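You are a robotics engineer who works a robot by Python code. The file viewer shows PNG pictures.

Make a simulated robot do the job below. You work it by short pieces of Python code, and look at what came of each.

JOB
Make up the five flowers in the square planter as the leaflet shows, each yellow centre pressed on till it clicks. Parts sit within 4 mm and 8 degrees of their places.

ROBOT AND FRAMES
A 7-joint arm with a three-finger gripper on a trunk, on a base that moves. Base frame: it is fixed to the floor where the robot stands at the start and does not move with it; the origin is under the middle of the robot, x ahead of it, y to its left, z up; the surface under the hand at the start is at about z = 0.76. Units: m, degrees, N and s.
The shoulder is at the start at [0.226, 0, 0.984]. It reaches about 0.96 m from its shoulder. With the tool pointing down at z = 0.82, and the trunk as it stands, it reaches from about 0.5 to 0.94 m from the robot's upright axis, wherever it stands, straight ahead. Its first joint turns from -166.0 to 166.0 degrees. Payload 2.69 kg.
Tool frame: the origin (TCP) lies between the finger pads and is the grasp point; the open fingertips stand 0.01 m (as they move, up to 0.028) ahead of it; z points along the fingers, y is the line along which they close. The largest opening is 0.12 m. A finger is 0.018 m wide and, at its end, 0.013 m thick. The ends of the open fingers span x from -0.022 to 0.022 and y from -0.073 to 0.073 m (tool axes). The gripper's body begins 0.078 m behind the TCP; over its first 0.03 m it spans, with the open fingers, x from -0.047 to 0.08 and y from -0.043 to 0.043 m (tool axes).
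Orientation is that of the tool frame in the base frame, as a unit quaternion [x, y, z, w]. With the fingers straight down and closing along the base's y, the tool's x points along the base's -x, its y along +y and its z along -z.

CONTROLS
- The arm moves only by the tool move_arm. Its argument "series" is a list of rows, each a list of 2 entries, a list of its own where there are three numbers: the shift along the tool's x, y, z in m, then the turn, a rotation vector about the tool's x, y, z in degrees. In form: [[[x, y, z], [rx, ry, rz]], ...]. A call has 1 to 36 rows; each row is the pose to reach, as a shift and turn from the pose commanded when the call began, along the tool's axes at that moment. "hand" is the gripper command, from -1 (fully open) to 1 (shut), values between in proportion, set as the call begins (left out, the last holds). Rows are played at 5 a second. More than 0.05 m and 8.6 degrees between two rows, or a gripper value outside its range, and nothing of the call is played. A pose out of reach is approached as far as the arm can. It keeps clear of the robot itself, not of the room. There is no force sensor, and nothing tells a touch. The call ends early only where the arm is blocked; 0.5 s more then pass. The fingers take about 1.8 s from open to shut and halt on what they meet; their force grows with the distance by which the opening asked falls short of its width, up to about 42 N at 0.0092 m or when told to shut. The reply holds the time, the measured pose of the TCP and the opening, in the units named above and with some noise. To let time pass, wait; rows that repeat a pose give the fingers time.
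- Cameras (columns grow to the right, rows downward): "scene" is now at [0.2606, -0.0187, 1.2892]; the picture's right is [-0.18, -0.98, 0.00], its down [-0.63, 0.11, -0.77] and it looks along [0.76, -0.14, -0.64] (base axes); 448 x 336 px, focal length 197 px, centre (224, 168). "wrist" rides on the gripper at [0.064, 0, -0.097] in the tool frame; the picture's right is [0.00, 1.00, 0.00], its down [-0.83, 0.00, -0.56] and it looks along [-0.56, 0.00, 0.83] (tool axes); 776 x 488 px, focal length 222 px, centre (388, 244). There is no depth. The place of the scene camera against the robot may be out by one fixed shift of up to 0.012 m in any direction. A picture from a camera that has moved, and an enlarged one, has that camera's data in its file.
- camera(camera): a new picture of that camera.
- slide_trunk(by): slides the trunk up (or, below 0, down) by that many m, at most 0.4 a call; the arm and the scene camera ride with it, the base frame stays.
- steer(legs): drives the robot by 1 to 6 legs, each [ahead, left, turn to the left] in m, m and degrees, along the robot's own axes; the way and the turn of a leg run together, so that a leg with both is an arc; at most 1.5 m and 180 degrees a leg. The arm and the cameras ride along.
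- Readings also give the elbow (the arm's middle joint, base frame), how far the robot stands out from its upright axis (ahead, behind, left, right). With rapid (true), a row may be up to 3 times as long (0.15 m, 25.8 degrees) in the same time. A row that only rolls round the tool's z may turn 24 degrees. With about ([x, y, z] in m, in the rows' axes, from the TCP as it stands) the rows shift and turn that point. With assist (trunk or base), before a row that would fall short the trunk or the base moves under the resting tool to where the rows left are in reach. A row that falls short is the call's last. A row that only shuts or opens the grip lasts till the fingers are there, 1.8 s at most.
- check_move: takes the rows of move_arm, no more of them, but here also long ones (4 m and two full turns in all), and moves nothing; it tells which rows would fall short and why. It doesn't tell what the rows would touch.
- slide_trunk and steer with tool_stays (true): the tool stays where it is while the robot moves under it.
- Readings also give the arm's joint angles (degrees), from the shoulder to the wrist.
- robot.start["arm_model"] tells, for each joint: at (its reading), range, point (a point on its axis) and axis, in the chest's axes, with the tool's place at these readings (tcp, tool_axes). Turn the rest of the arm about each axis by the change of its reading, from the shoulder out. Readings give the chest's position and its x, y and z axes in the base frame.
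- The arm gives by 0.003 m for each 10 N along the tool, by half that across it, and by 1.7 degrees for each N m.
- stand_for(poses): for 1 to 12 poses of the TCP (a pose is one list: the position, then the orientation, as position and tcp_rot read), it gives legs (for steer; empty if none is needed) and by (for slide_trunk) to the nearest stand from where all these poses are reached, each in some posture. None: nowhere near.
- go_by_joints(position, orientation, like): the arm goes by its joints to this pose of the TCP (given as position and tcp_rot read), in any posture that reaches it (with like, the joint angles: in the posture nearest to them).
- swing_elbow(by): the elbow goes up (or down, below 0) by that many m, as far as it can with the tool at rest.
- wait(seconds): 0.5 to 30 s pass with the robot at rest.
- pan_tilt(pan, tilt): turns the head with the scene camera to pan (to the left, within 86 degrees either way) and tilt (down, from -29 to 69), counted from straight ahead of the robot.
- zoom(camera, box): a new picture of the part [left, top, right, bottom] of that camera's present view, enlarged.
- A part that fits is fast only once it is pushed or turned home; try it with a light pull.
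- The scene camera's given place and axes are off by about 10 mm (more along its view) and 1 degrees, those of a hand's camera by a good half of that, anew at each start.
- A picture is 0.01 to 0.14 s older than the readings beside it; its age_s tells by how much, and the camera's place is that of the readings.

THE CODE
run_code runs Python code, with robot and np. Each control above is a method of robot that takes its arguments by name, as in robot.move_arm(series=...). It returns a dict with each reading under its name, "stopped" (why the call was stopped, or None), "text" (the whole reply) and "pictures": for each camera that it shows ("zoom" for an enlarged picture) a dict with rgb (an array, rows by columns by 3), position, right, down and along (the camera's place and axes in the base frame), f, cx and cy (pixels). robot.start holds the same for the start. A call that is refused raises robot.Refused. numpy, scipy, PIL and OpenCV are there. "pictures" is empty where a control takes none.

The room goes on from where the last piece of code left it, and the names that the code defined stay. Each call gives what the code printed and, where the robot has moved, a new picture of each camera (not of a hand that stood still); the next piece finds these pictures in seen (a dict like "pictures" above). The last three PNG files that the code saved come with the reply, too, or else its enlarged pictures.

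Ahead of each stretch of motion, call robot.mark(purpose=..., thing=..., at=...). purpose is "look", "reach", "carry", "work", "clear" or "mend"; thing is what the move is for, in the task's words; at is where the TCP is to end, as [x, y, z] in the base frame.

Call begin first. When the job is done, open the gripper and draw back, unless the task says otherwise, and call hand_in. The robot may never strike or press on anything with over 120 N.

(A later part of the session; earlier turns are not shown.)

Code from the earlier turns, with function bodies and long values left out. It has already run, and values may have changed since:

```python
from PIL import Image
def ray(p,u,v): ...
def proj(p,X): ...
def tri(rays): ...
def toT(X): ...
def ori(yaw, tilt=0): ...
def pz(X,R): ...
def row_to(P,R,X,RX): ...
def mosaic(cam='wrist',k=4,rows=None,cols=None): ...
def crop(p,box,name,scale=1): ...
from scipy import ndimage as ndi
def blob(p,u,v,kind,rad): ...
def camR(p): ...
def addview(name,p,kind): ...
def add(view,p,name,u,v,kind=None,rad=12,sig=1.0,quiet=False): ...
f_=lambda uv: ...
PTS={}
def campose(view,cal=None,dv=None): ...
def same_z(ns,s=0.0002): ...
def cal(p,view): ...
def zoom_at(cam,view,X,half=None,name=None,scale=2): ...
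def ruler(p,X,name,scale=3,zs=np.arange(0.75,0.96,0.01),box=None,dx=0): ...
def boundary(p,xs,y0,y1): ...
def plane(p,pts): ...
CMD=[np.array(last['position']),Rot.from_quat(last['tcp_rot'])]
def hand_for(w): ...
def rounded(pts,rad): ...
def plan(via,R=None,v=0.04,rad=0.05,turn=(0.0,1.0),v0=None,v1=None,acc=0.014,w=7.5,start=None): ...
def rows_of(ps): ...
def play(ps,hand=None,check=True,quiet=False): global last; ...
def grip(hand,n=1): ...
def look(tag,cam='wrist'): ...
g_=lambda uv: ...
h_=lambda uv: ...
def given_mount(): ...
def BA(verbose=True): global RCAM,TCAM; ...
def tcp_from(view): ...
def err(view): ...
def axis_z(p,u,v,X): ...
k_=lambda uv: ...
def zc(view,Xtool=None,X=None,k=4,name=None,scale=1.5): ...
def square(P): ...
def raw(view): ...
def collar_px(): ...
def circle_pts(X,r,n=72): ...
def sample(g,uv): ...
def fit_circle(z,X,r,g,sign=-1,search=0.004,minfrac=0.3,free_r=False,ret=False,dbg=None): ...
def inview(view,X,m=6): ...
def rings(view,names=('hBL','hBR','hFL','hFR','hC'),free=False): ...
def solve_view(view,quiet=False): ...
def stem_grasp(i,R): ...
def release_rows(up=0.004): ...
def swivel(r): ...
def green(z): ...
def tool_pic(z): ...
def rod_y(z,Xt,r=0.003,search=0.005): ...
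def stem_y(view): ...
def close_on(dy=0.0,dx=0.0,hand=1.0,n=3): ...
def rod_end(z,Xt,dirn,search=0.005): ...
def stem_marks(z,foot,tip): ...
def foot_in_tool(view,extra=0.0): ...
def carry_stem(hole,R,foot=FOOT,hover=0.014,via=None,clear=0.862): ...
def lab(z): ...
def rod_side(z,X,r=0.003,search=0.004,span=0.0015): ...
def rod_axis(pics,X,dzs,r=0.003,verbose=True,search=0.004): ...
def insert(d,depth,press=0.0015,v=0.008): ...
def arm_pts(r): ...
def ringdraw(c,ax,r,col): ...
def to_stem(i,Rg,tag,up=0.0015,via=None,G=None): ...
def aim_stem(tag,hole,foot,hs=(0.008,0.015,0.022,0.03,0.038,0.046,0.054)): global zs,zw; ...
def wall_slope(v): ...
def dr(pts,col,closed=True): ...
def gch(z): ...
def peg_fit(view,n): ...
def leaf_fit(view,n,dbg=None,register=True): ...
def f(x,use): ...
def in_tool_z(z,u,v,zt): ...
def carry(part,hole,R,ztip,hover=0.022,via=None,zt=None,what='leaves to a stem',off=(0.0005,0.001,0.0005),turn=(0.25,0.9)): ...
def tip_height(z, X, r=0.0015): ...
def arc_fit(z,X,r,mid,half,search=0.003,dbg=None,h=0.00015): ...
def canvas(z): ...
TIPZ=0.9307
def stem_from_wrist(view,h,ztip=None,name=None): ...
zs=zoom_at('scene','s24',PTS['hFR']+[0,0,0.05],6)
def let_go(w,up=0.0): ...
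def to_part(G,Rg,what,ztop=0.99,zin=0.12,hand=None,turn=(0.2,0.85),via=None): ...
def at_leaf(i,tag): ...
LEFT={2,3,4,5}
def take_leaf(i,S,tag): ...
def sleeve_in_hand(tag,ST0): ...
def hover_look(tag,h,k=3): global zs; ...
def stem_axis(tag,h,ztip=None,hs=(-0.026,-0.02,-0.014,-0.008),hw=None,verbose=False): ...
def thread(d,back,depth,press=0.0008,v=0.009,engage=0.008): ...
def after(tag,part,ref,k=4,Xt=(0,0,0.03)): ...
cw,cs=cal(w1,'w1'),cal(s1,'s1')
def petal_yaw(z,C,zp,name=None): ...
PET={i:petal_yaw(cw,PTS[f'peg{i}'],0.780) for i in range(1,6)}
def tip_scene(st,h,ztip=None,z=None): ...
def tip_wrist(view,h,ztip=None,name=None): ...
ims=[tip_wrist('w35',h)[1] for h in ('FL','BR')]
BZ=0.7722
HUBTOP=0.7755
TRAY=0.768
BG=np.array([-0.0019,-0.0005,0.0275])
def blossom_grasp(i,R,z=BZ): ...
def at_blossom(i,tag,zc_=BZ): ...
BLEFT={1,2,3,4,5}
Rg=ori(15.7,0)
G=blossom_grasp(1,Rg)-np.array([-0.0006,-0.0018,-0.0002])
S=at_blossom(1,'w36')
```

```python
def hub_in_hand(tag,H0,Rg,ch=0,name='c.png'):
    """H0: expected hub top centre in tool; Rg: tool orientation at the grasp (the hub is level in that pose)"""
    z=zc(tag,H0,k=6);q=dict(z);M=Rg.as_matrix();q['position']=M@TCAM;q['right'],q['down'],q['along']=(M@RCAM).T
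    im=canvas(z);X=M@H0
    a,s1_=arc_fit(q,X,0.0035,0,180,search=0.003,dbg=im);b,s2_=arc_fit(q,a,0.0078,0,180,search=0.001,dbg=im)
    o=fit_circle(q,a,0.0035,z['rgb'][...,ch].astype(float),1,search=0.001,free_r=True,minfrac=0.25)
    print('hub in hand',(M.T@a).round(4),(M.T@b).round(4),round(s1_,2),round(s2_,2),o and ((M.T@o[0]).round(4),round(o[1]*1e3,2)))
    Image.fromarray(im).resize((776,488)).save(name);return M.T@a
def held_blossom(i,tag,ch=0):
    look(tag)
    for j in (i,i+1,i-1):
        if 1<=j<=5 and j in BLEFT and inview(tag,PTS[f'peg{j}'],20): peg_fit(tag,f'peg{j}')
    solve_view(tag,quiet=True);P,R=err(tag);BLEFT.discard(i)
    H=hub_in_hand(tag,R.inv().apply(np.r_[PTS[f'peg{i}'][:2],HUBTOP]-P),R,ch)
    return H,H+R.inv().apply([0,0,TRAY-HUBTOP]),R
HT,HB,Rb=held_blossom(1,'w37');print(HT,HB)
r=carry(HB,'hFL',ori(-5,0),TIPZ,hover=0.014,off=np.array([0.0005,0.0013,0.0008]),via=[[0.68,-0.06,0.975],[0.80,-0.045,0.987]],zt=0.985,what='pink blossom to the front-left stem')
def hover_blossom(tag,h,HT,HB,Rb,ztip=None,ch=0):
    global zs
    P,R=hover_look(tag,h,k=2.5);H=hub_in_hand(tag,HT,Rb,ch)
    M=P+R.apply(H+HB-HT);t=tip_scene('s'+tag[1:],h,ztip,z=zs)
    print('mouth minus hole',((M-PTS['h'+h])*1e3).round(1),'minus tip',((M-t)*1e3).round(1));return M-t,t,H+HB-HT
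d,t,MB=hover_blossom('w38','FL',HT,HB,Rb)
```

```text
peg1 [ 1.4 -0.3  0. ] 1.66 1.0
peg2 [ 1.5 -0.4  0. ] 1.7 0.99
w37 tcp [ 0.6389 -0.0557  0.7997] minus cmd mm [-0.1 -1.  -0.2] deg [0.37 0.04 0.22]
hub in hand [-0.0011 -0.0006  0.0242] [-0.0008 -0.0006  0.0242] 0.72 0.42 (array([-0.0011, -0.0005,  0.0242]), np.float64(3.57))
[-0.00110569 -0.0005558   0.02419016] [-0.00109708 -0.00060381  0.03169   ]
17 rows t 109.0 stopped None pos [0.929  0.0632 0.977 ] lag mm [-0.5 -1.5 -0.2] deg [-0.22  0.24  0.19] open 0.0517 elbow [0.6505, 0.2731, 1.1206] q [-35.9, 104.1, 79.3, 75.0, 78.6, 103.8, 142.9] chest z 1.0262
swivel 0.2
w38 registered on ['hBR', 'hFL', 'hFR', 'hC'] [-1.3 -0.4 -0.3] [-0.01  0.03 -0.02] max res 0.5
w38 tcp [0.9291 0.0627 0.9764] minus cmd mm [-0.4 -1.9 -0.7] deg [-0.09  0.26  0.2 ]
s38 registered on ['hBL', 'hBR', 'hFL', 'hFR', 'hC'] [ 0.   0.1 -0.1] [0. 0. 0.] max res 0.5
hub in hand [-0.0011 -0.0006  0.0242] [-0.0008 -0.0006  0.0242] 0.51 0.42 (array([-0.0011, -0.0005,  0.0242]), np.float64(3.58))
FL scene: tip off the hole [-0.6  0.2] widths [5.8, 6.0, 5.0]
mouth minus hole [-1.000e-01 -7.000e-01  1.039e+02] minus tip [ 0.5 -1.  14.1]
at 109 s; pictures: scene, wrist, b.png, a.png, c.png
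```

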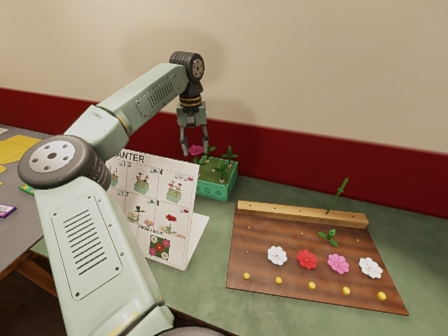

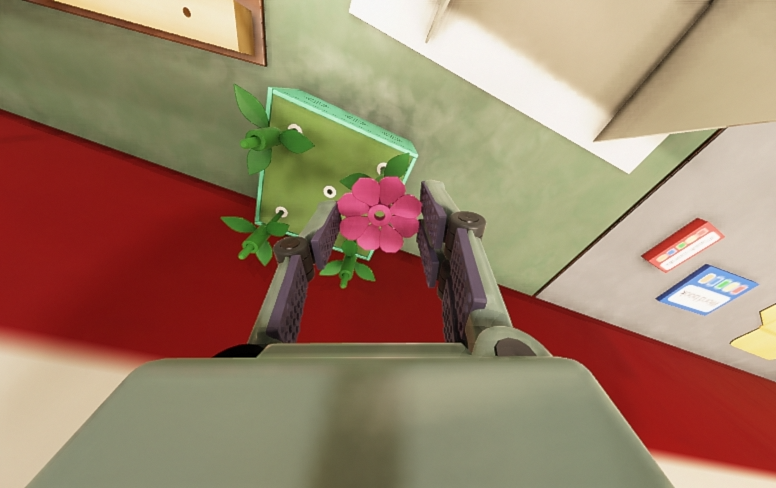

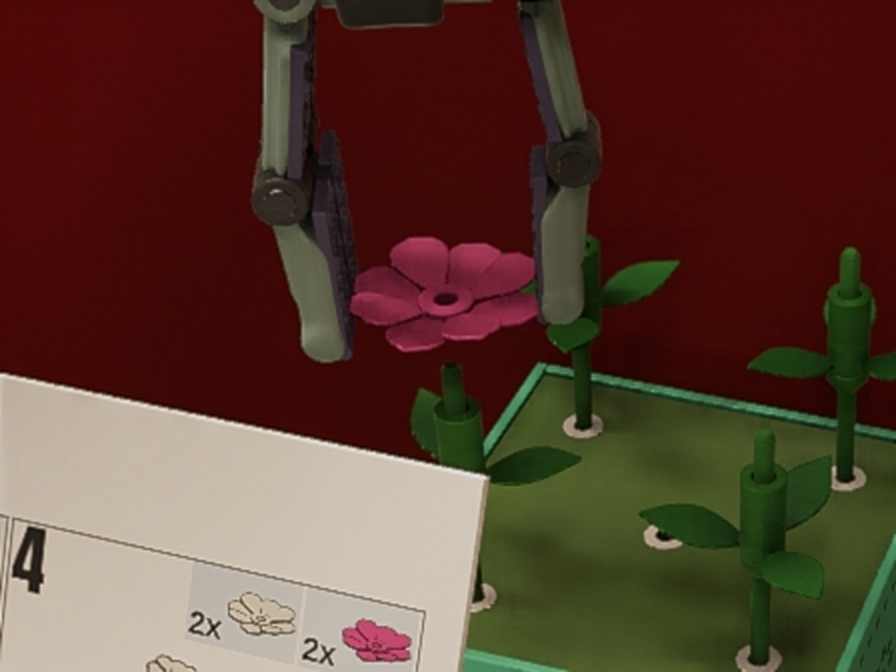

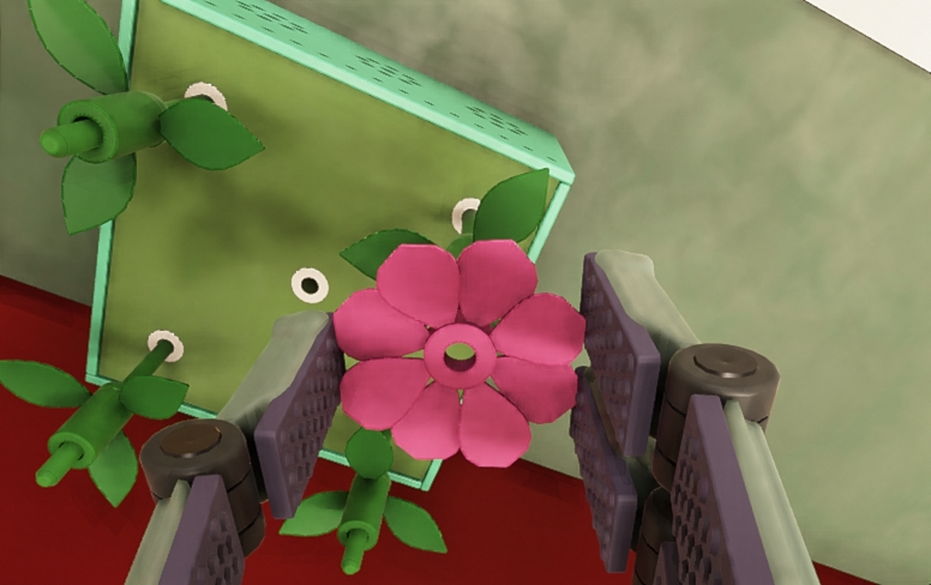

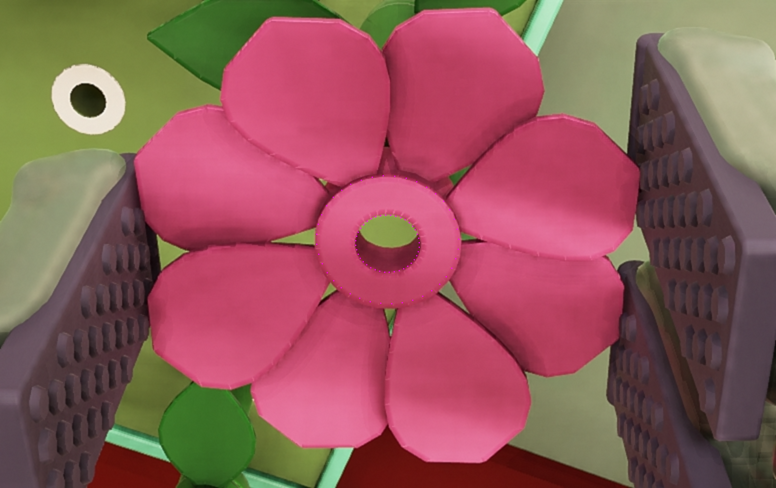

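```python
def hub_two(tag,HT,ch=0):
    P,R=tcp_from(tag);X=P+R.apply(HT)
    zw=zc(tag,HT,k=6);a,_=arc_fit(zw,X,0.00357,0,180,search=0.002)
    b,s=arc_fit(zs,X,0.00357,0,180,search=0.003);b2,s2=arc_fit(zs,X,0.0078,0,180,search=0.003)
    for bb in (b,b2):
        Y,res=tri([ray(zw,*proj(zw,a)),ray(zs,*proj(zs,bb))]);print('hub by two views, in tool',R.inv().apply(Y-P).round(4),np.round(res[0]*1e3,2))
    return R.inv().apply(Y-P)
hub_two('w38',HT)
z=zc('w38',HT,k=6);q=tool_pic(z)
for th in (0.005,0.006,0.007): print(th,arc_fit(q,HT+[0,0,th],0.00357,180,50,search=0.001)[0].round(4))
```

```text
hub by two views, in tool [-0.0002 -0.0004  0.0224] 0.08
hub by two views, in tool [-0.0003 -0.0004  0.0226] 0.09
0.005 [-0.0006 -0.0005  0.0292]
0.006 [-0.0011 -0.0005  0.0302]
0.007 [-0.0016 -0.0005  0.0312]
at 109 s; pictures: 465_zoom.png, 466_zoom.png
```

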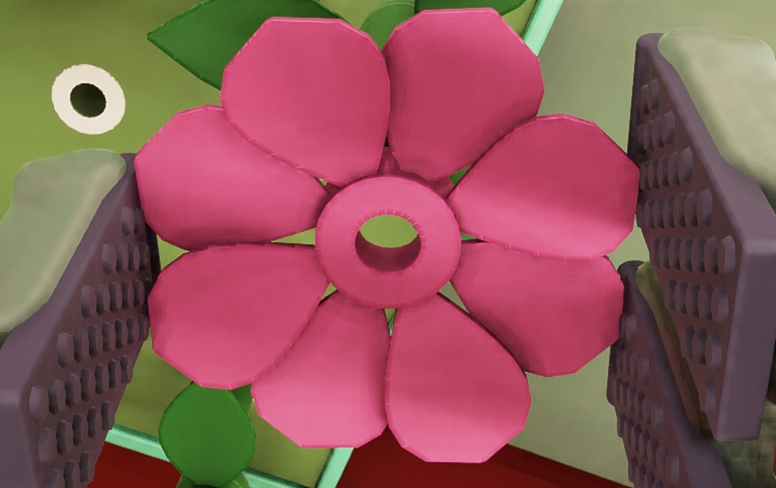

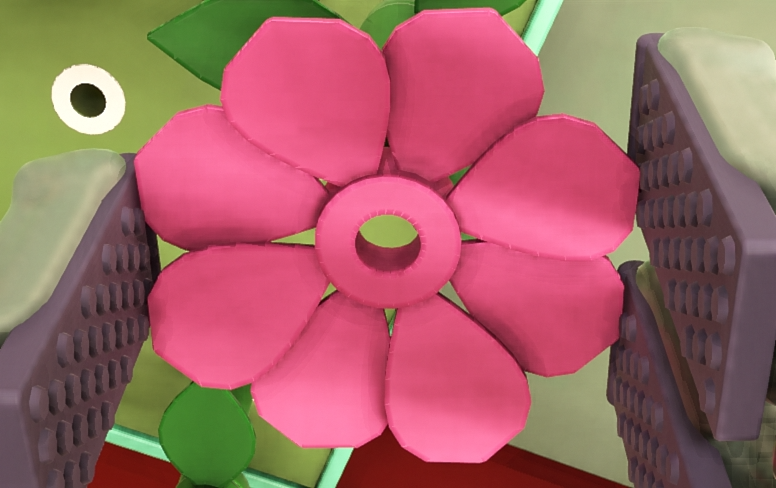

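```python
HUBTOP=0.7766;TRAY=0.7706
MB=np.array([-0.0005,-0.0005,0.029]);t=np.r_[PTS['hFL'][:2]+[-0.0004,-0.0002],TIPZ]
P,R=tcp_from('w38');d=P+R.apply(MB)-t;print((d*1e3).round(1))
robot.mark(purpose='work',thing='pink blossom onto the front-left stem',at=list(map(float,CMD[0]-d-[0,0,0.017])))
r=thread(d,t-PTS['hFL'],0.017,press=0.0,v=0.006,engage=0.005)
d=after('w39',MB,np.r_[PTS['hFL'][:2],TIPZ-0.017],Xt=(0,0,0.022))
look('s39','scene');zs=zoom_at('scene','s39',PTS['hFL']+[0,0,0.08],6,'b.png',2)
```

```text
[-0.2 -0.3 16.7]
7 rows t 110.6 stopped None pos [0.9296 0.0644 0.9455] lag mm [-0.6 -0.8  2.1] deg [-0.22  0.12  0.19] open 0.0517 elbow [0.6475, 0.2782, 1.1045] q [-36.9, 101.6, 80.9, 77.4, 80.2, 101.2, 142.3] chest z 1.0264
w39 registered on ['hBL', 'hBR', 'hFR', 'hC'] [-1.  -0.   0.1] [-0.    0.02 -0.01] max res 0.3
w39 tcp [0.9301 0.0644 0.9444] minus cmd mm [-0.1 -0.8  0.9] deg [-0.25  0.15  0.19]
mouth minus place [0.4 1.  1.7]
at 111 s; pictures: scene, wrist, a.png, b.png
```

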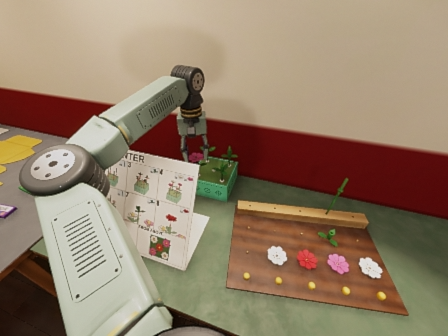

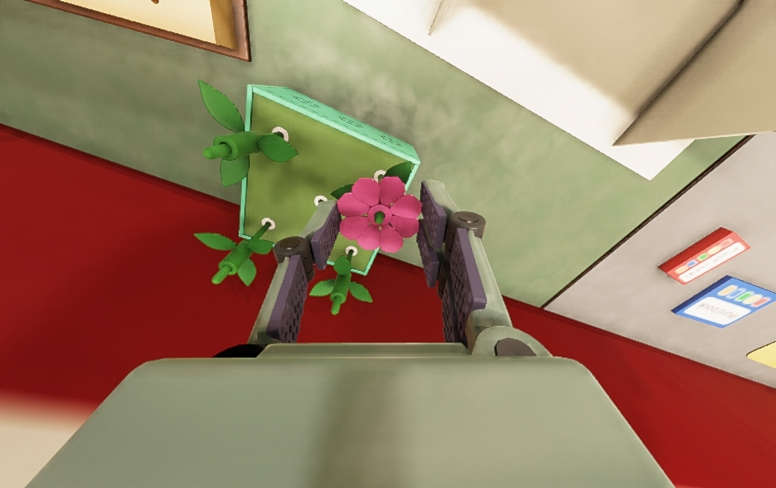

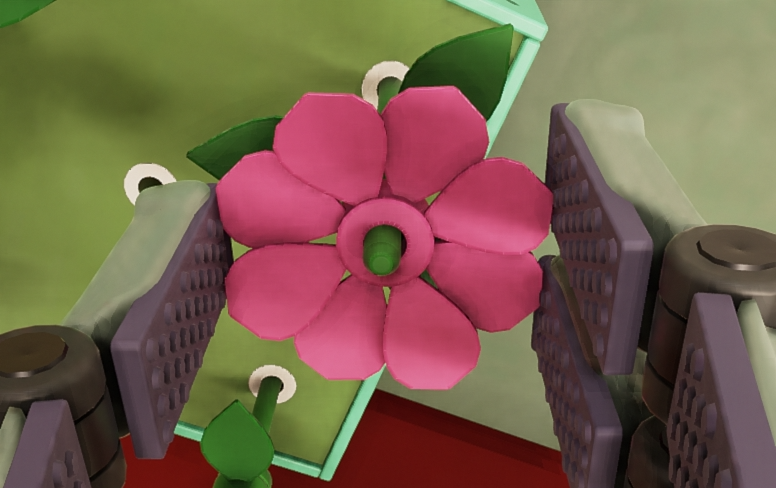

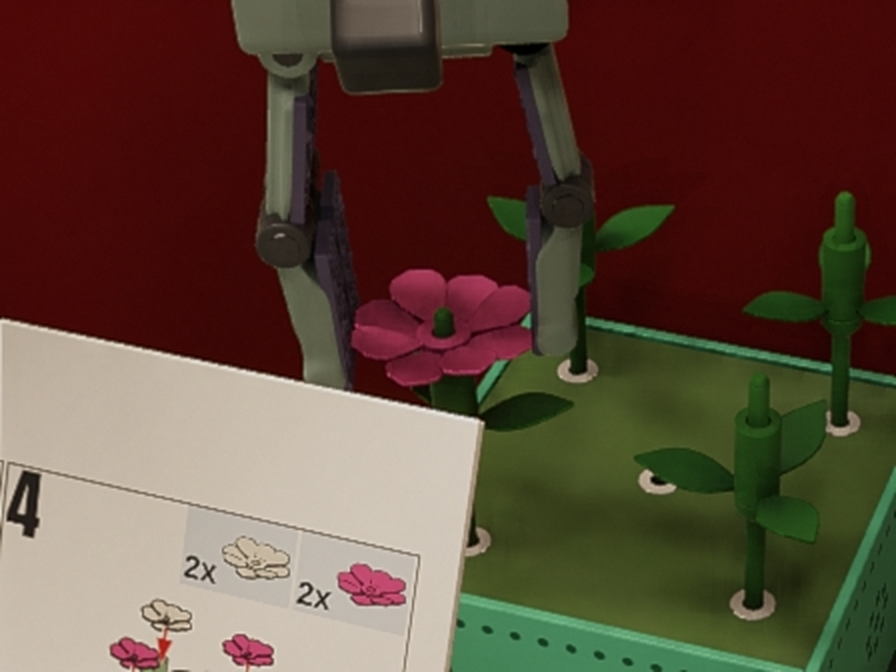

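```python
TRAY=0.7688
let_go(0.067)
Rg=ori(-18.3,6);G=blossom_grasp(2,Rg,0.7730)-np.array([-0.0008,-0.001,-0.0008])
r=to_part(G,Rg,'white blossom for the back left',via=[[0.82,-0.035,0.99]],zin=0.14)
S=at_blossom(2,'w40',0.7730)
```

```text
17 rows t 115.2 stopped None pos [ 0.6096 -0.1341  0.8006] lag mm [-0.5 -1.5 -0.4] deg [ 0.18  0.16 -0.01] open 0.0668 elbow [0.6784, 0.2174, 1.0952] q [-26.1, 101.2, 93.1, 137.4, 90.5, 80.1, 86.8] chest z 1.0269
swivel 11.5
peg2 [ 0.4 -0.6  0. ] 1.64 0.67
peg3 [ 0.7 -1.3  0. ] 1.72 0.67
leaf4 [ 1.4 -3.1  0. ] 3.57 0.89
w40 registered on ['peg2', 'peg3', 'leaf4'] [-0.   0.3 -0.9] [ 0.05  0.01 -0.01] max res 1.0
w40 tcp [ 0.6096 -0.1336  0.8001] minus cmd mm [-0.5 -1.  -0.9] deg [ 0.12  0.21 -0.11]
hub off peg [-0.2  0.1  0.3] 3.4
blossom at fingertip level, in tool [-0.0015 -0.0006  0.0273]
at 115 s; pictures: scene, wrist, a.png
```

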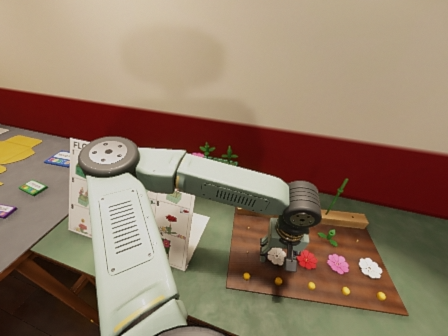

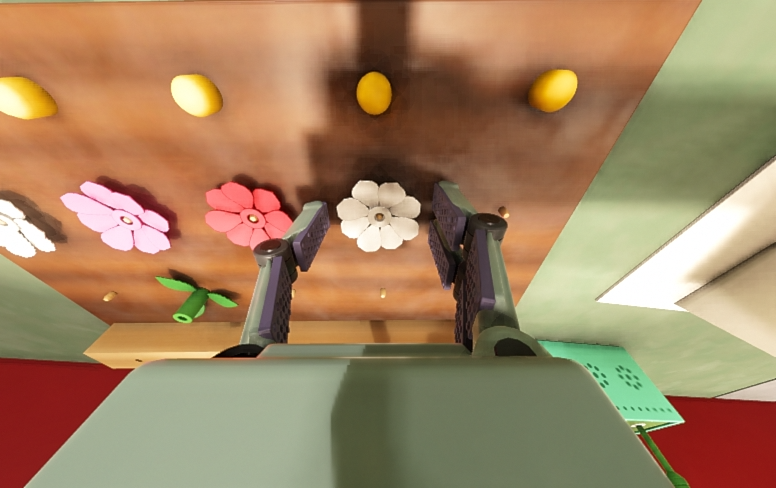

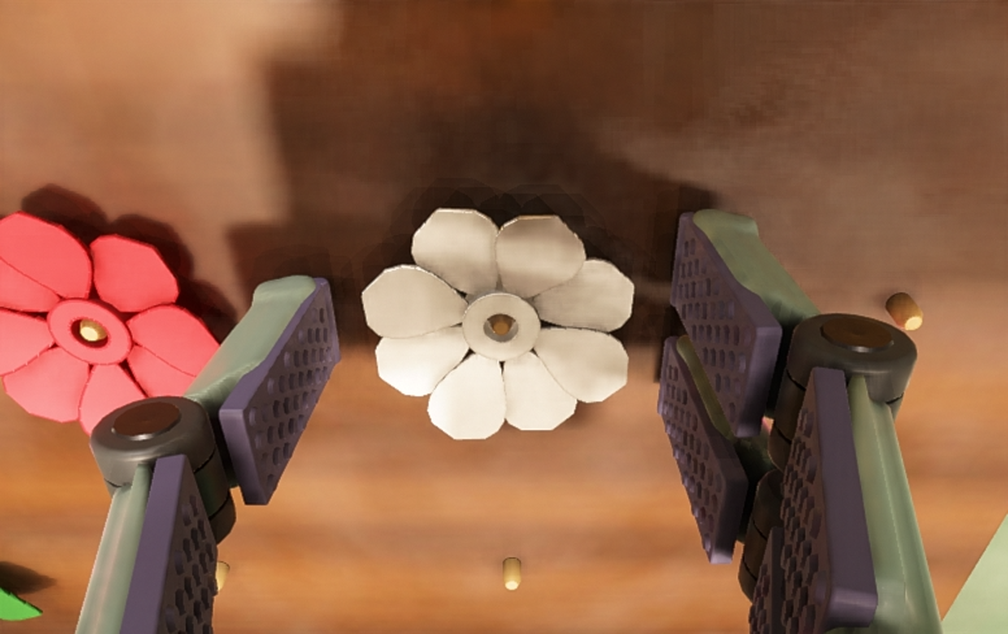

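```python
def take_blossom(i,S,tag,ch=0):
    d=S-BG
    r=close_on(d[1],d[0],hand=hand_for(0.047),n=4) if np.abs(d[:2]).max()>0.0007 else grip(hand_for(0.047))
    assert 0.0495<r['opening']<0.055,r['opening']
    return held_blossom(i,tag,ch)
HT,HB,Rb=take_blossom(2,S,'w41',1);print(HT,HB)
r=carry(HB,'hBL',ori(-5,6),TIPZ,hover=0.014,off=np.array([0.0005-0.0005,0.0016-0.0016,0.0008]),via=[[0.66,-0.115,0.975],[0.80,-0.06,0.987]],zt=0.985,what='white blossom to the back-left stem')
d,t,MB=hover_blossom('w42','BL',HT,HB,Rb,ch=1)
```

```text
1 rows t 116.2 stopped None pos [ 0.6096 -0.1342  0.8007] lag mm [-0.5 -1.6 -0.3] deg [ 0.18  0.16 -0.01] open 0.0516 elbow [0.6784, 0.2174, 1.0952] q [-26.1, 101.2, 93.1, 137.4, 90.5, 80.1, 86.8] chest z 1.0269
peg2 [ 0.4 -0.6  0. ] 1.63 0.74
peg3 [ 0.7 -1.3  0. ] 1.73 0.69
w41 tcp [ 0.6095 -0.1336  0.8006] minus cmd mm [-0.6 -1.  -0.3] deg [ 0.08  0.2  -0.1 ]
hub in hand [-0.002  -0.0005  0.0244] [-0.0016 -0.0005  0.0243] 0.52 0.42 (array([-0.002 , -0.0005,  0.0244]), np.float64(3.41))
[-0.0020066  -0.00050158  0.02436084] [-0.0012199  -0.00050367  0.03212106]
20 rows t 120.8 stopped None pos [1.0083 0.0207 0.9772] lag mm [-0.4  0.6 -0.1] deg [0.14 0.03 0.07] open 0.0516 elbow [0.6817, 0.1949, 1.1216] q [-22.4, 104.7, 83.6, 55.8, 84.3, 98.3, 150.2] chest z 1.0269
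swivel 0.8
w42 registered on ['hC'] [-0.2  0.2 -0. ] [ 0.01  0.01 -0.  ] max res 0.1
w42 tcp [1.009  0.0196 0.9769] minus cmd mm [ 0.3 -0.5 -0.4] deg [0.1  0.09 0.22]
s42 registered on ['hBL', 'hBR', 'hFR', 'hC'] [ 0.1  0.  -0. ] [ 0. -0. -0.] max res 0.5
hub in hand [-0.0022 -0.0005  0.0244] [-0.0019 -0.0004  0.0244] 0.64 0.44 (array([-0.0022, -0.0005,  0.0244]), np.float64(3.56))
BL scene: tip off the hole [-1.2 -1.7] widths [6.1, 6.2, 6.2]
mouth minus hole [  0.4  -0.5 104.3] minus tip [ 1.6  1.2 14.4]
at 121 s; pictures: scene, wrist, b.png, a.png, c.png
```

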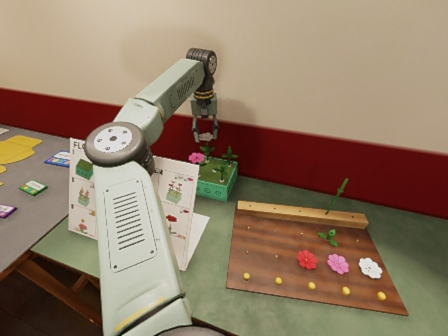

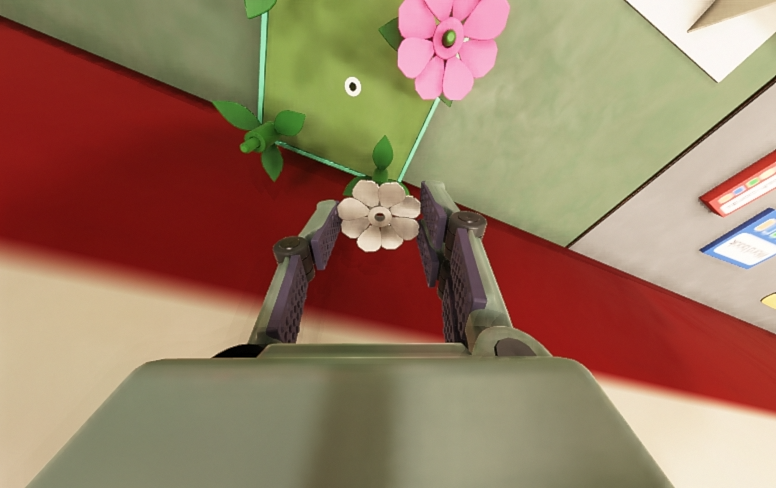

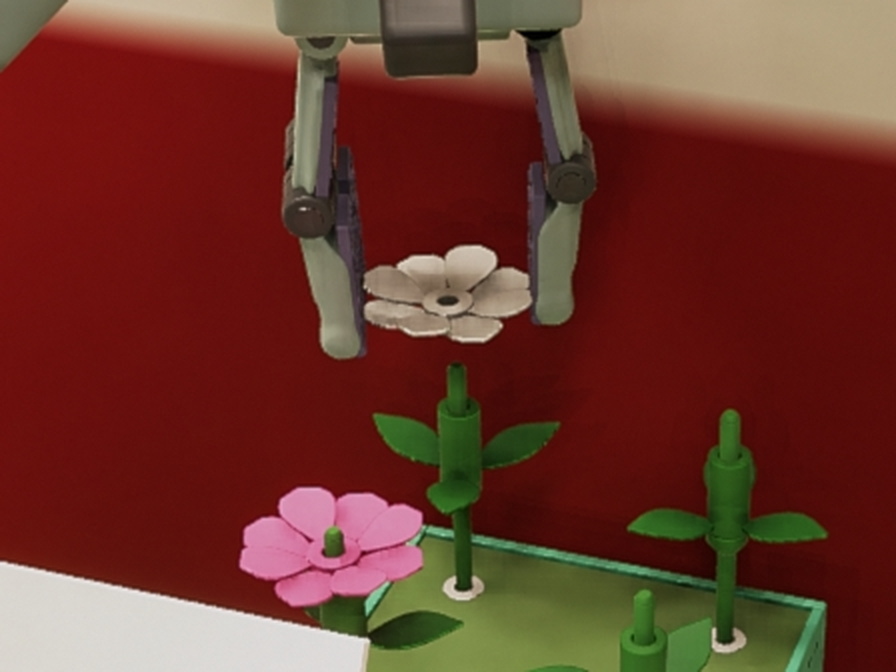

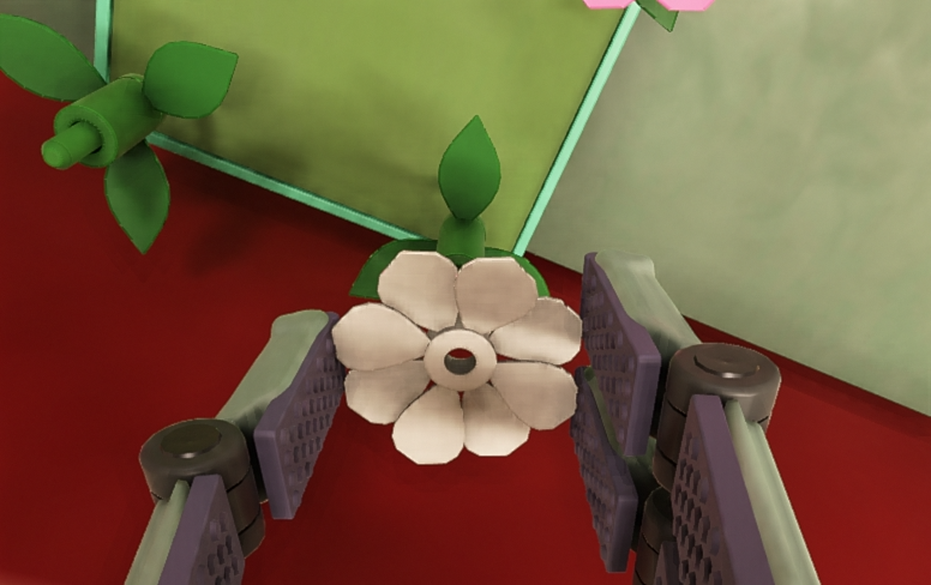

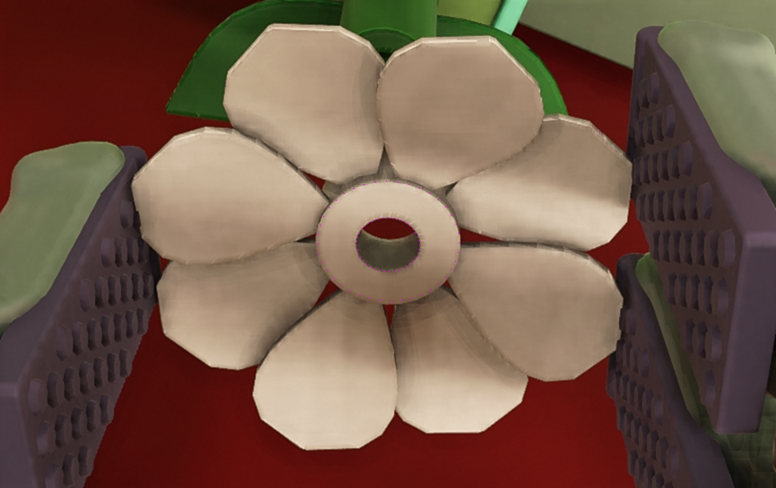

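```python
def hub_scene(tag,HT):
    P,R=tcp_from(tag);X=P+R.apply(HT)
    b,s=arc_fit(zs,X,0.00357,0,180,search=0.003);b2,s2=arc_fit(zs,X,0.0078,0,180,search=0.003)
    print('scene minus wrist, hub',((b-X)*1e3).round(1),((b2-X)*1e3).round(1));return (b+b2)/2-X
e=hub_scene('w42',np.array([-0.0022,-0.0005,0.0244]))
```

```text
scene minus wrist, hub [ 0.9 -0.1  0. ] [ 0.5 -0.   0. ]
at 121 s; pictures: none, as the robot has not moved
```

```python
t=np.r_[PTS['hBL'][:2]+[-0.0008,-0.0017],TIPZ];d=np.array([0.0016,0.0011,0.0144])
robot.mark(purpose='work',thing='white blossom onto the back-left stem',at=list(map(float,CMD[0]-d-[0,0,0.017])))
r=thread(d,t-PTS['hBL'],0.017,press=0.0,v=0.006,engage=0.005)
d=after('w43',MB,np.r_[PTS['hBL'][:2],TIPZ-0.017],Xt=(0,0,0.022))
look('s43','scene');zs=zoom_at('scene','s43',PTS['hC']+[0,0,0.09],6,'b.png',2)
```

```text
7 rows t 122.4 stopped None pos [1.0075 0.0197 0.9457] lag mm [-0.4 -1.  -0.2] deg [ 0.14 -0.09  0.07] open 0.0516 elbow [0.6807, 0.2017, 1.1108] q [-23.8, 102.3, 84.6, 59.1, 85.2, 95.8, 148.7] chest z 1.027
w43 registered on ['hC'] [-1.3  1.5 -0.2] [ 0.03  0.02 -0.  ] max res 0.4
w43 tcp [1.0086 0.0193 0.9462] minus cmd mm [ 0.7 -1.4  0.3] deg [0.19 0.03 0.22]
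mouth minus place [ 0.  -0.7  0.7]
at 122 s; pictures: scene, wrist, a.png, b.png
```

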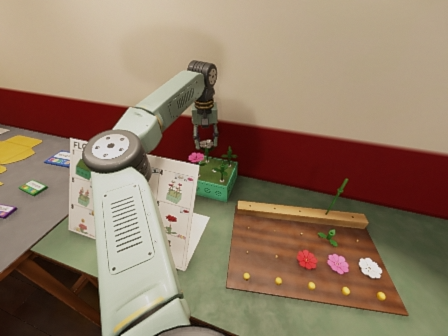

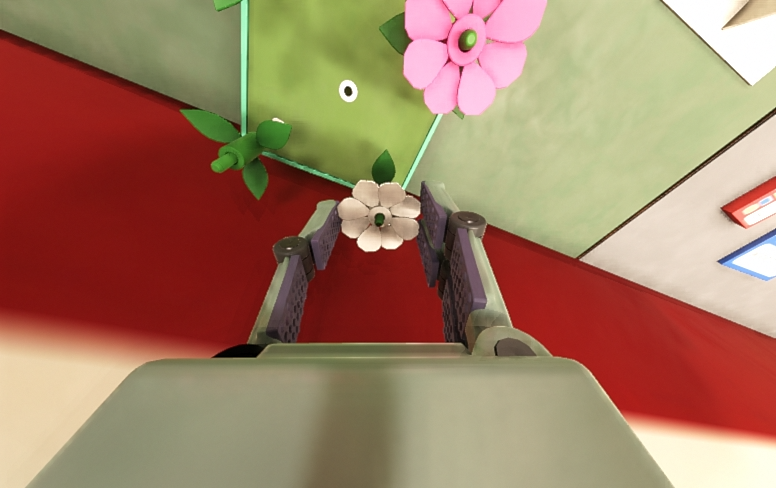

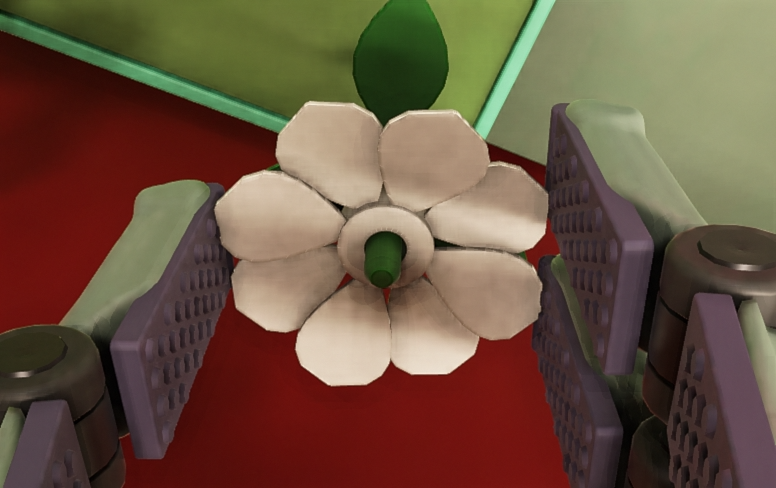

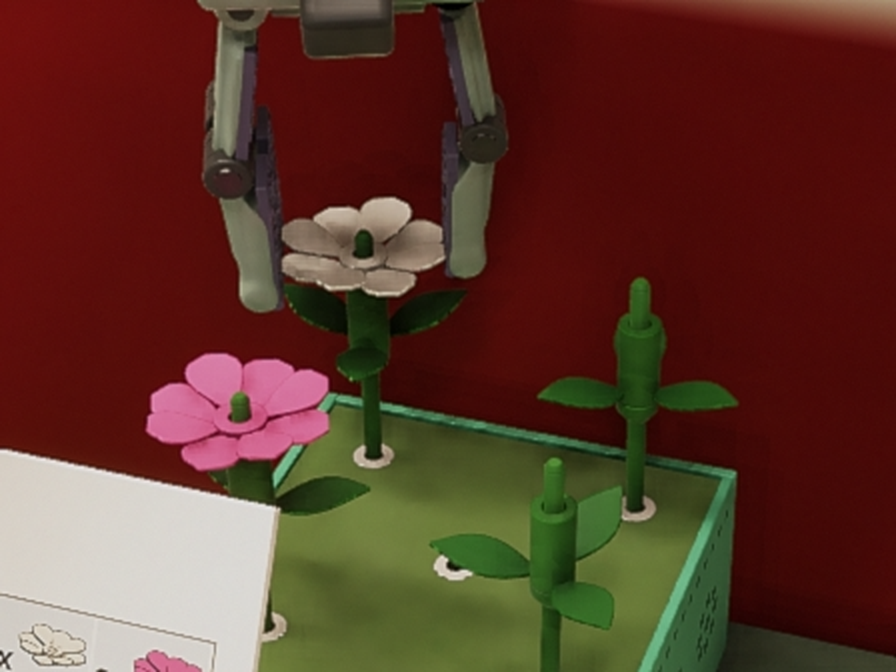

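```python
let_go(0.067)
Rg=ori(4.6,6);G=blossom_grasp(4,Rg,0.7730)-np.array([-0.0006,-0.0012,-0.0007])
r=to_part(G,Rg,'pink blossom for the back right',via=[[0.86,-0.075,0.995]],zin=0.17)
S=at_blossom(4,'w44',0.7730)
```

```text
22 rows t 128.0 stopped None pos [ 0.5597 -0.2964  0.8008] lag mm [ 1.6 -2.1 -0.1] deg [ 0.11  0.15 -0.23] open 0.0673 elbow [0.6934, 0.0195, 1.0892] q [6.0, 100.1, 95.1, 116.9, 87.8, 84.5, 53.0] chest z 1.0272
swivel 11.7
peg4 [1.6 0.  0. ] 1.78 0.71
peg5 [ 1.6 -0.3  0. ] 1.7 0.83
leaf4 [ 2.5 -0.2  0. ] 3.55 0.99
w44 registered on ['peg4', 'peg5', 'leaf4'] [-1.2 -0.  -0.6] [ 0.    0.03 -0.  ] max res 0.5
w44 tcp [ 0.5586 -0.2963  0.8011] minus cmd mm [ 0.5 -2.   0.3] deg [ 0.02  0.29 -0.24]
hub off peg [-0.3  0.   0.3] 3.39
blossom at fingertip level, in tool [-0.0006  0.0004  0.0283]
at 128 s; pictures: scene, wrist, a.png
```

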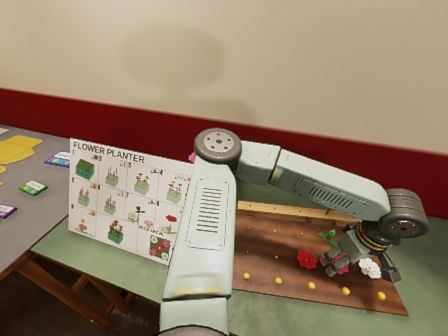

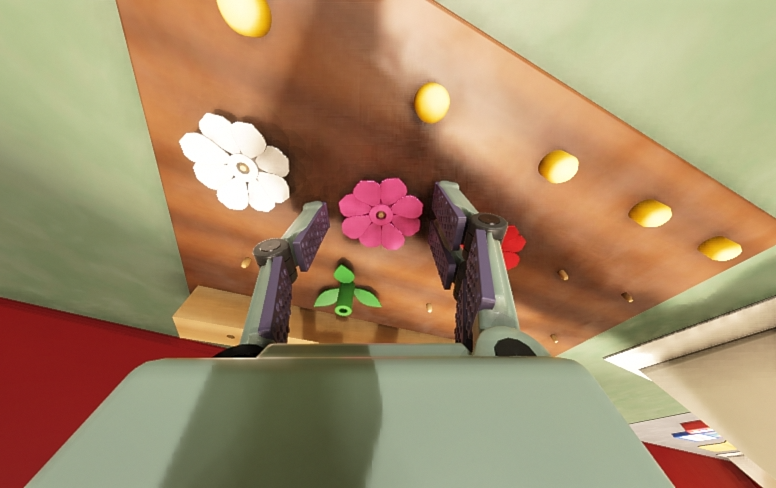

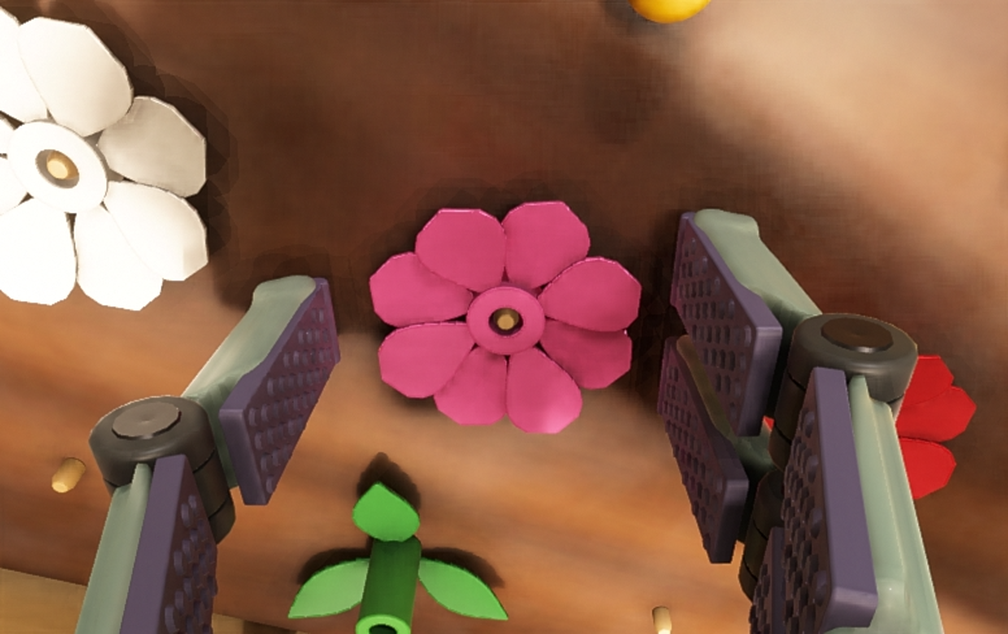

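```python
HT,HB,Rb=take_blossom(4,S,'w45',0);print(HT,HB)
r=carry(HB,'hBR',ori(-5,6),TIPZ,hover=0.014,off=np.array([0.0003,0.001,0.0006]),via=[[0.61,-0.26,0.985]],zt=0.985,what='pink blossom to the back-right stem')
d,t,MB=hover_blossom('w46','BR',HT,HB,Rb,ch=0);e=hub_scene('w46',MB-(HB-HT))
```

```text
4 rows t 128.9 stopped None pos [ 0.5582 -0.2941  0.8003] lag mm [ 1.5 -0.5 -0.4] deg [ 0.11  0.15 -0.23] open 0.0516 elbow [0.6956, 0.0213, 1.0886] q [6.0, 100.1, 95.1, 117.3, 87.9, 84.5, 52.7] chest z 1.0272
peg4 [ 2.5 -0.9  0. ] 1.73 0.81
peg5 [ 2.5 -1.6  0. ] 1.71 0.76
w45 tcp [ 0.5564 -0.2949  0.801 ] minus cmd mm [-0.3 -1.3  0.3] deg [ 0.14  0.27 -0.05]
hub in hand [-0.0034 -0.0006  0.0249] [-0.0029 -0.0006  0.0249] 0.67 0.42 (array([-0.0033, -0.0006,  0.0249]), np.float64(3.42))
[-0.00335251 -0.00061691  0.0248959 ] [-0.00257222 -0.00063919  0.03265674]
21 rows t 133.5 stopped None pos [ 0.9641 -0.0636  0.9781] lag mm [-0.1 -1.7  0.6] deg [ 0.05  0.26 -0.05] open 0.0516 elbow [0.687, 0.1767, 1.1127] q [-19.3, 103.1, 79.2, 65.9, 86.3, 100.7, 136.9] chest z 1.0252
swivel -2.2
w46 registered on ['hBL', 'hBR', 'hC'] [-1.   1.5  0.4] [0.03 0.02 0.02] max res 0.6
w46 tcp [ 0.9642 -0.0635  0.9761] minus cmd mm [ 0.  -1.6 -1.4] deg [-0.04  0.16 -0.03]
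s46 registered on ['hBL', 'hBR', 'hFL', 'hFR', 'hC'] [ 0.1  0.  -0.1] [0. 0. 0.] max res 0.6
hub in hand [-0.0035 -0.0006  0.0249] [-0.0033 -0.0006  0.0249] 0.51 0.4 (array([-0.0035, -0.0006,  0.0249]), np.float64(3.55))
BR scene: tip off the hole [ 7.  -1.2] widths [6.2, 6.3, 6.4]
mouth minus hole [  0.4  -0.7 103.1] minus tip [-6.6  0.5 13.2]
scene minus wrist, hub [ 1.7 -0.7  0. ] [ 1.3 -0.6  0. ]
at 134 s; pictures: scene, wrist, b.png, a.png, c.png
```

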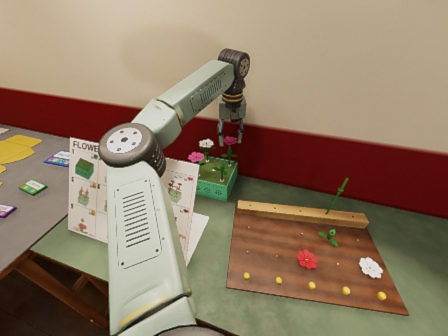

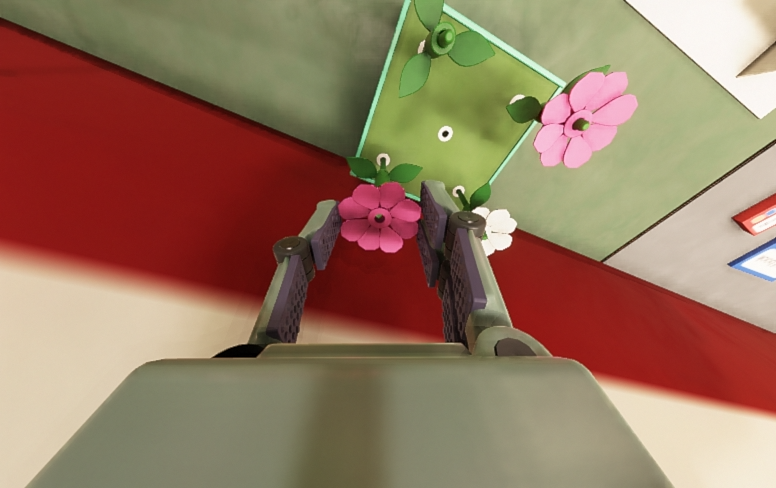

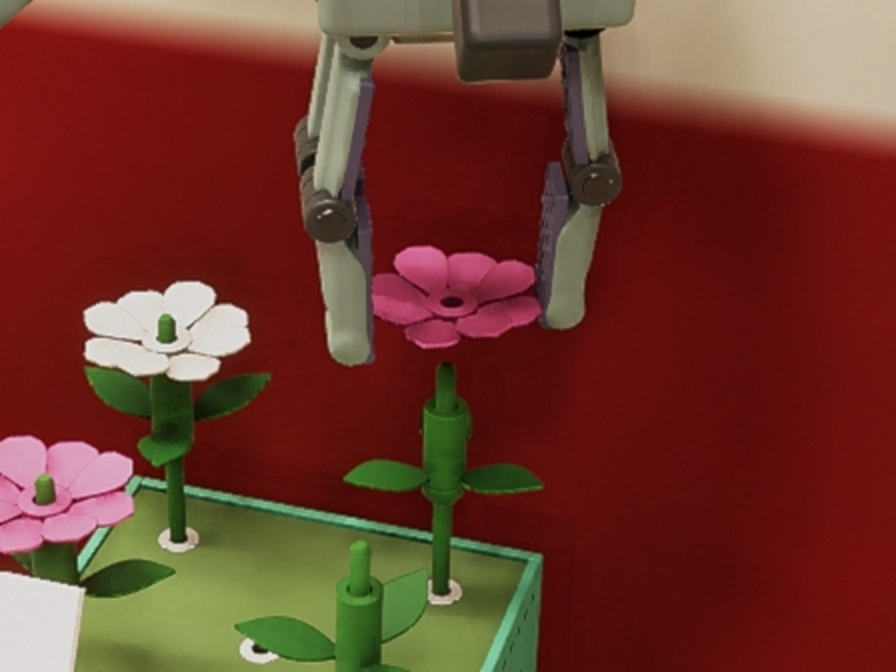

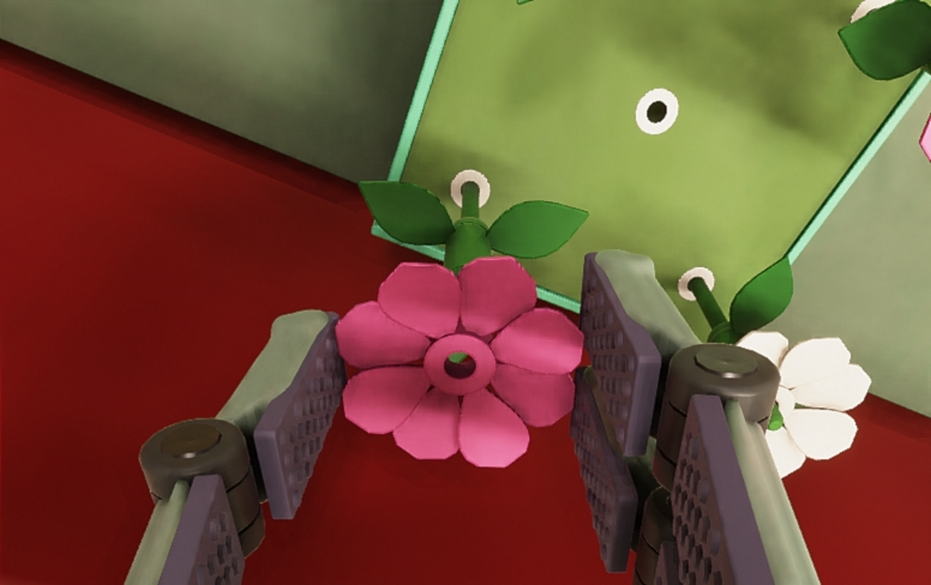

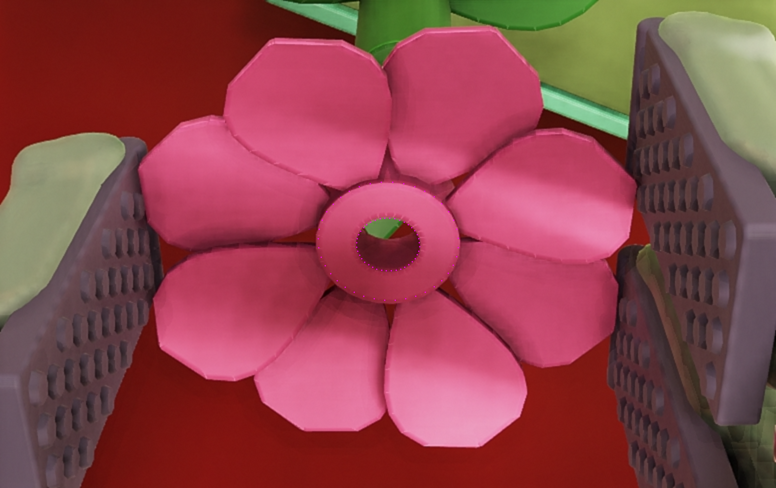

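```python
def tip_scene(st,h,ztip=None,z=None,hi=0.0035):
    ztip=ztip or TIPZ;X=np.r_[PTS['h'+h][:2],ztip];z=z or zoom_at('scene',st,X-[0,0,0.02],6)
    o=[rod_side(z,X+[0,0,dz],0.003,0.005,span=0.001) for dz in (-0.006,-0.008,-0.010)]
    n=o[0][1];lat=np.median([n@(q[0]-X) for q in o]);X1=X+n*lat
    g=ndi.gaussian_filter(z['rgb'][...,1].astype(float)-z['rgb'][...,0],0.6);ss=np.arange(-0.003,hi,0.00005)
    pr=sample(g,proj(z,X1+ss[:,None]*np.array([0,0,1.])));d=-np.gradient(ndi.gaussian_filter1d(pr,3))
    v=X1-z['position'];tn=abs(v[2])/np.hypot(*v[:2]);rad=ss[np.argmax(d)]/tn-0.0017;u=np.r_[v[:2],0]/np.hypot(*v[:2])
    X2=X1+u*rad;print(h,'scene: tip off the hole',((X2-X)[:2]*1e3).round(1),'widths',[round(float(q[2])*1e3,1) for q in o]);return X2
t=tip_scene('s46','BR',z=zs)
H2=hub_two('w46',MB-(HB-HT));P,R=tcp_from('w46');M=P+R.apply(H2+HB-HT);print('mouth minus hole',((M-PTS['hBR'])*1e3).round(1))
```

```text
BR scene: tip off the hole [-0.5  0.4] widths [6.2, 6.3, 6.4]
hub by two views, in tool [-0.0025 -0.0006  0.023 ] 0.11
hub by two views, in tool [-0.0027 -0.0006  0.0234] 0.11
mouth minus hole [ -0.6  -0.6 104.5]
at 134 s; pictures: 549_zoom.png
```

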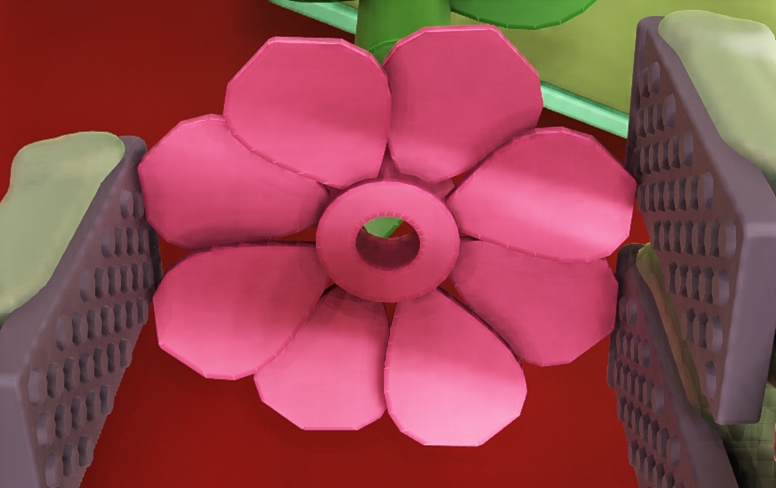

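```python
t=np.r_[PTS['hBR'][:2]+[0.0001,0.0003],TIPZ];d=np.array([-0.0004,-0.0009,0.0142])
robot.mark(purpose='work',thing='pink blossom onto the back-right stem',at=list(map(float,CMD[0]-d-[0,0,0.017])))
r=thread(d,t-PTS['hBR'],0.017,press=0.0,v=0.006,engage=0.005)
d=after('w47',H2+HB-HT,np.r_[PTS['hBR'][:2],TIPZ-0.017],Xt=(0,0,0.022))
look('s47','scene');rings('s47');solve_view('s47');zs=zoom_at('scene','s47',PTS['hC']+[0,0,0.07],6,'b.png',2)
tFR=tip_scene('s47','FR',z=zs)
```

```text
7 rows t 135.1 stopped None pos [ 0.9638 -0.0624  0.9457] lag mm [-0.7 -1.1 -0.6] deg [0.02 0.03 0.18] open 0.0516 elbow [0.687, 0.1852, 1.0981] q [-20.6, 100.7, 80.6, 68.8, 87.5, 98.4, 135.7] chest z 1.0253
w47 registered on ['hBL', 'hBR', 'hC'] [-0.2  0.4  0. ] [0.01 0.   0.  ] max res 0.2
w47 tcp [ 0.964  -0.0619  0.9463] minus cmd mm [-0.5 -0.6  0. ] deg [0.07 0.08 0.08]
mouth minus place [-0.7  1.1  1.9]
s47 registered on ['hBL', 'hBR', 'hFL', 'hFR', 'hC'] [ 0.1  0.  -0. ] [ 0. -0. -0.] max res 0.7
FR scene: tip off the hole [-3.7 -1.2] widths [6.1, 6.1, 6.1]
at 135 s; pictures: scene, wrist, a.png, b.png
```

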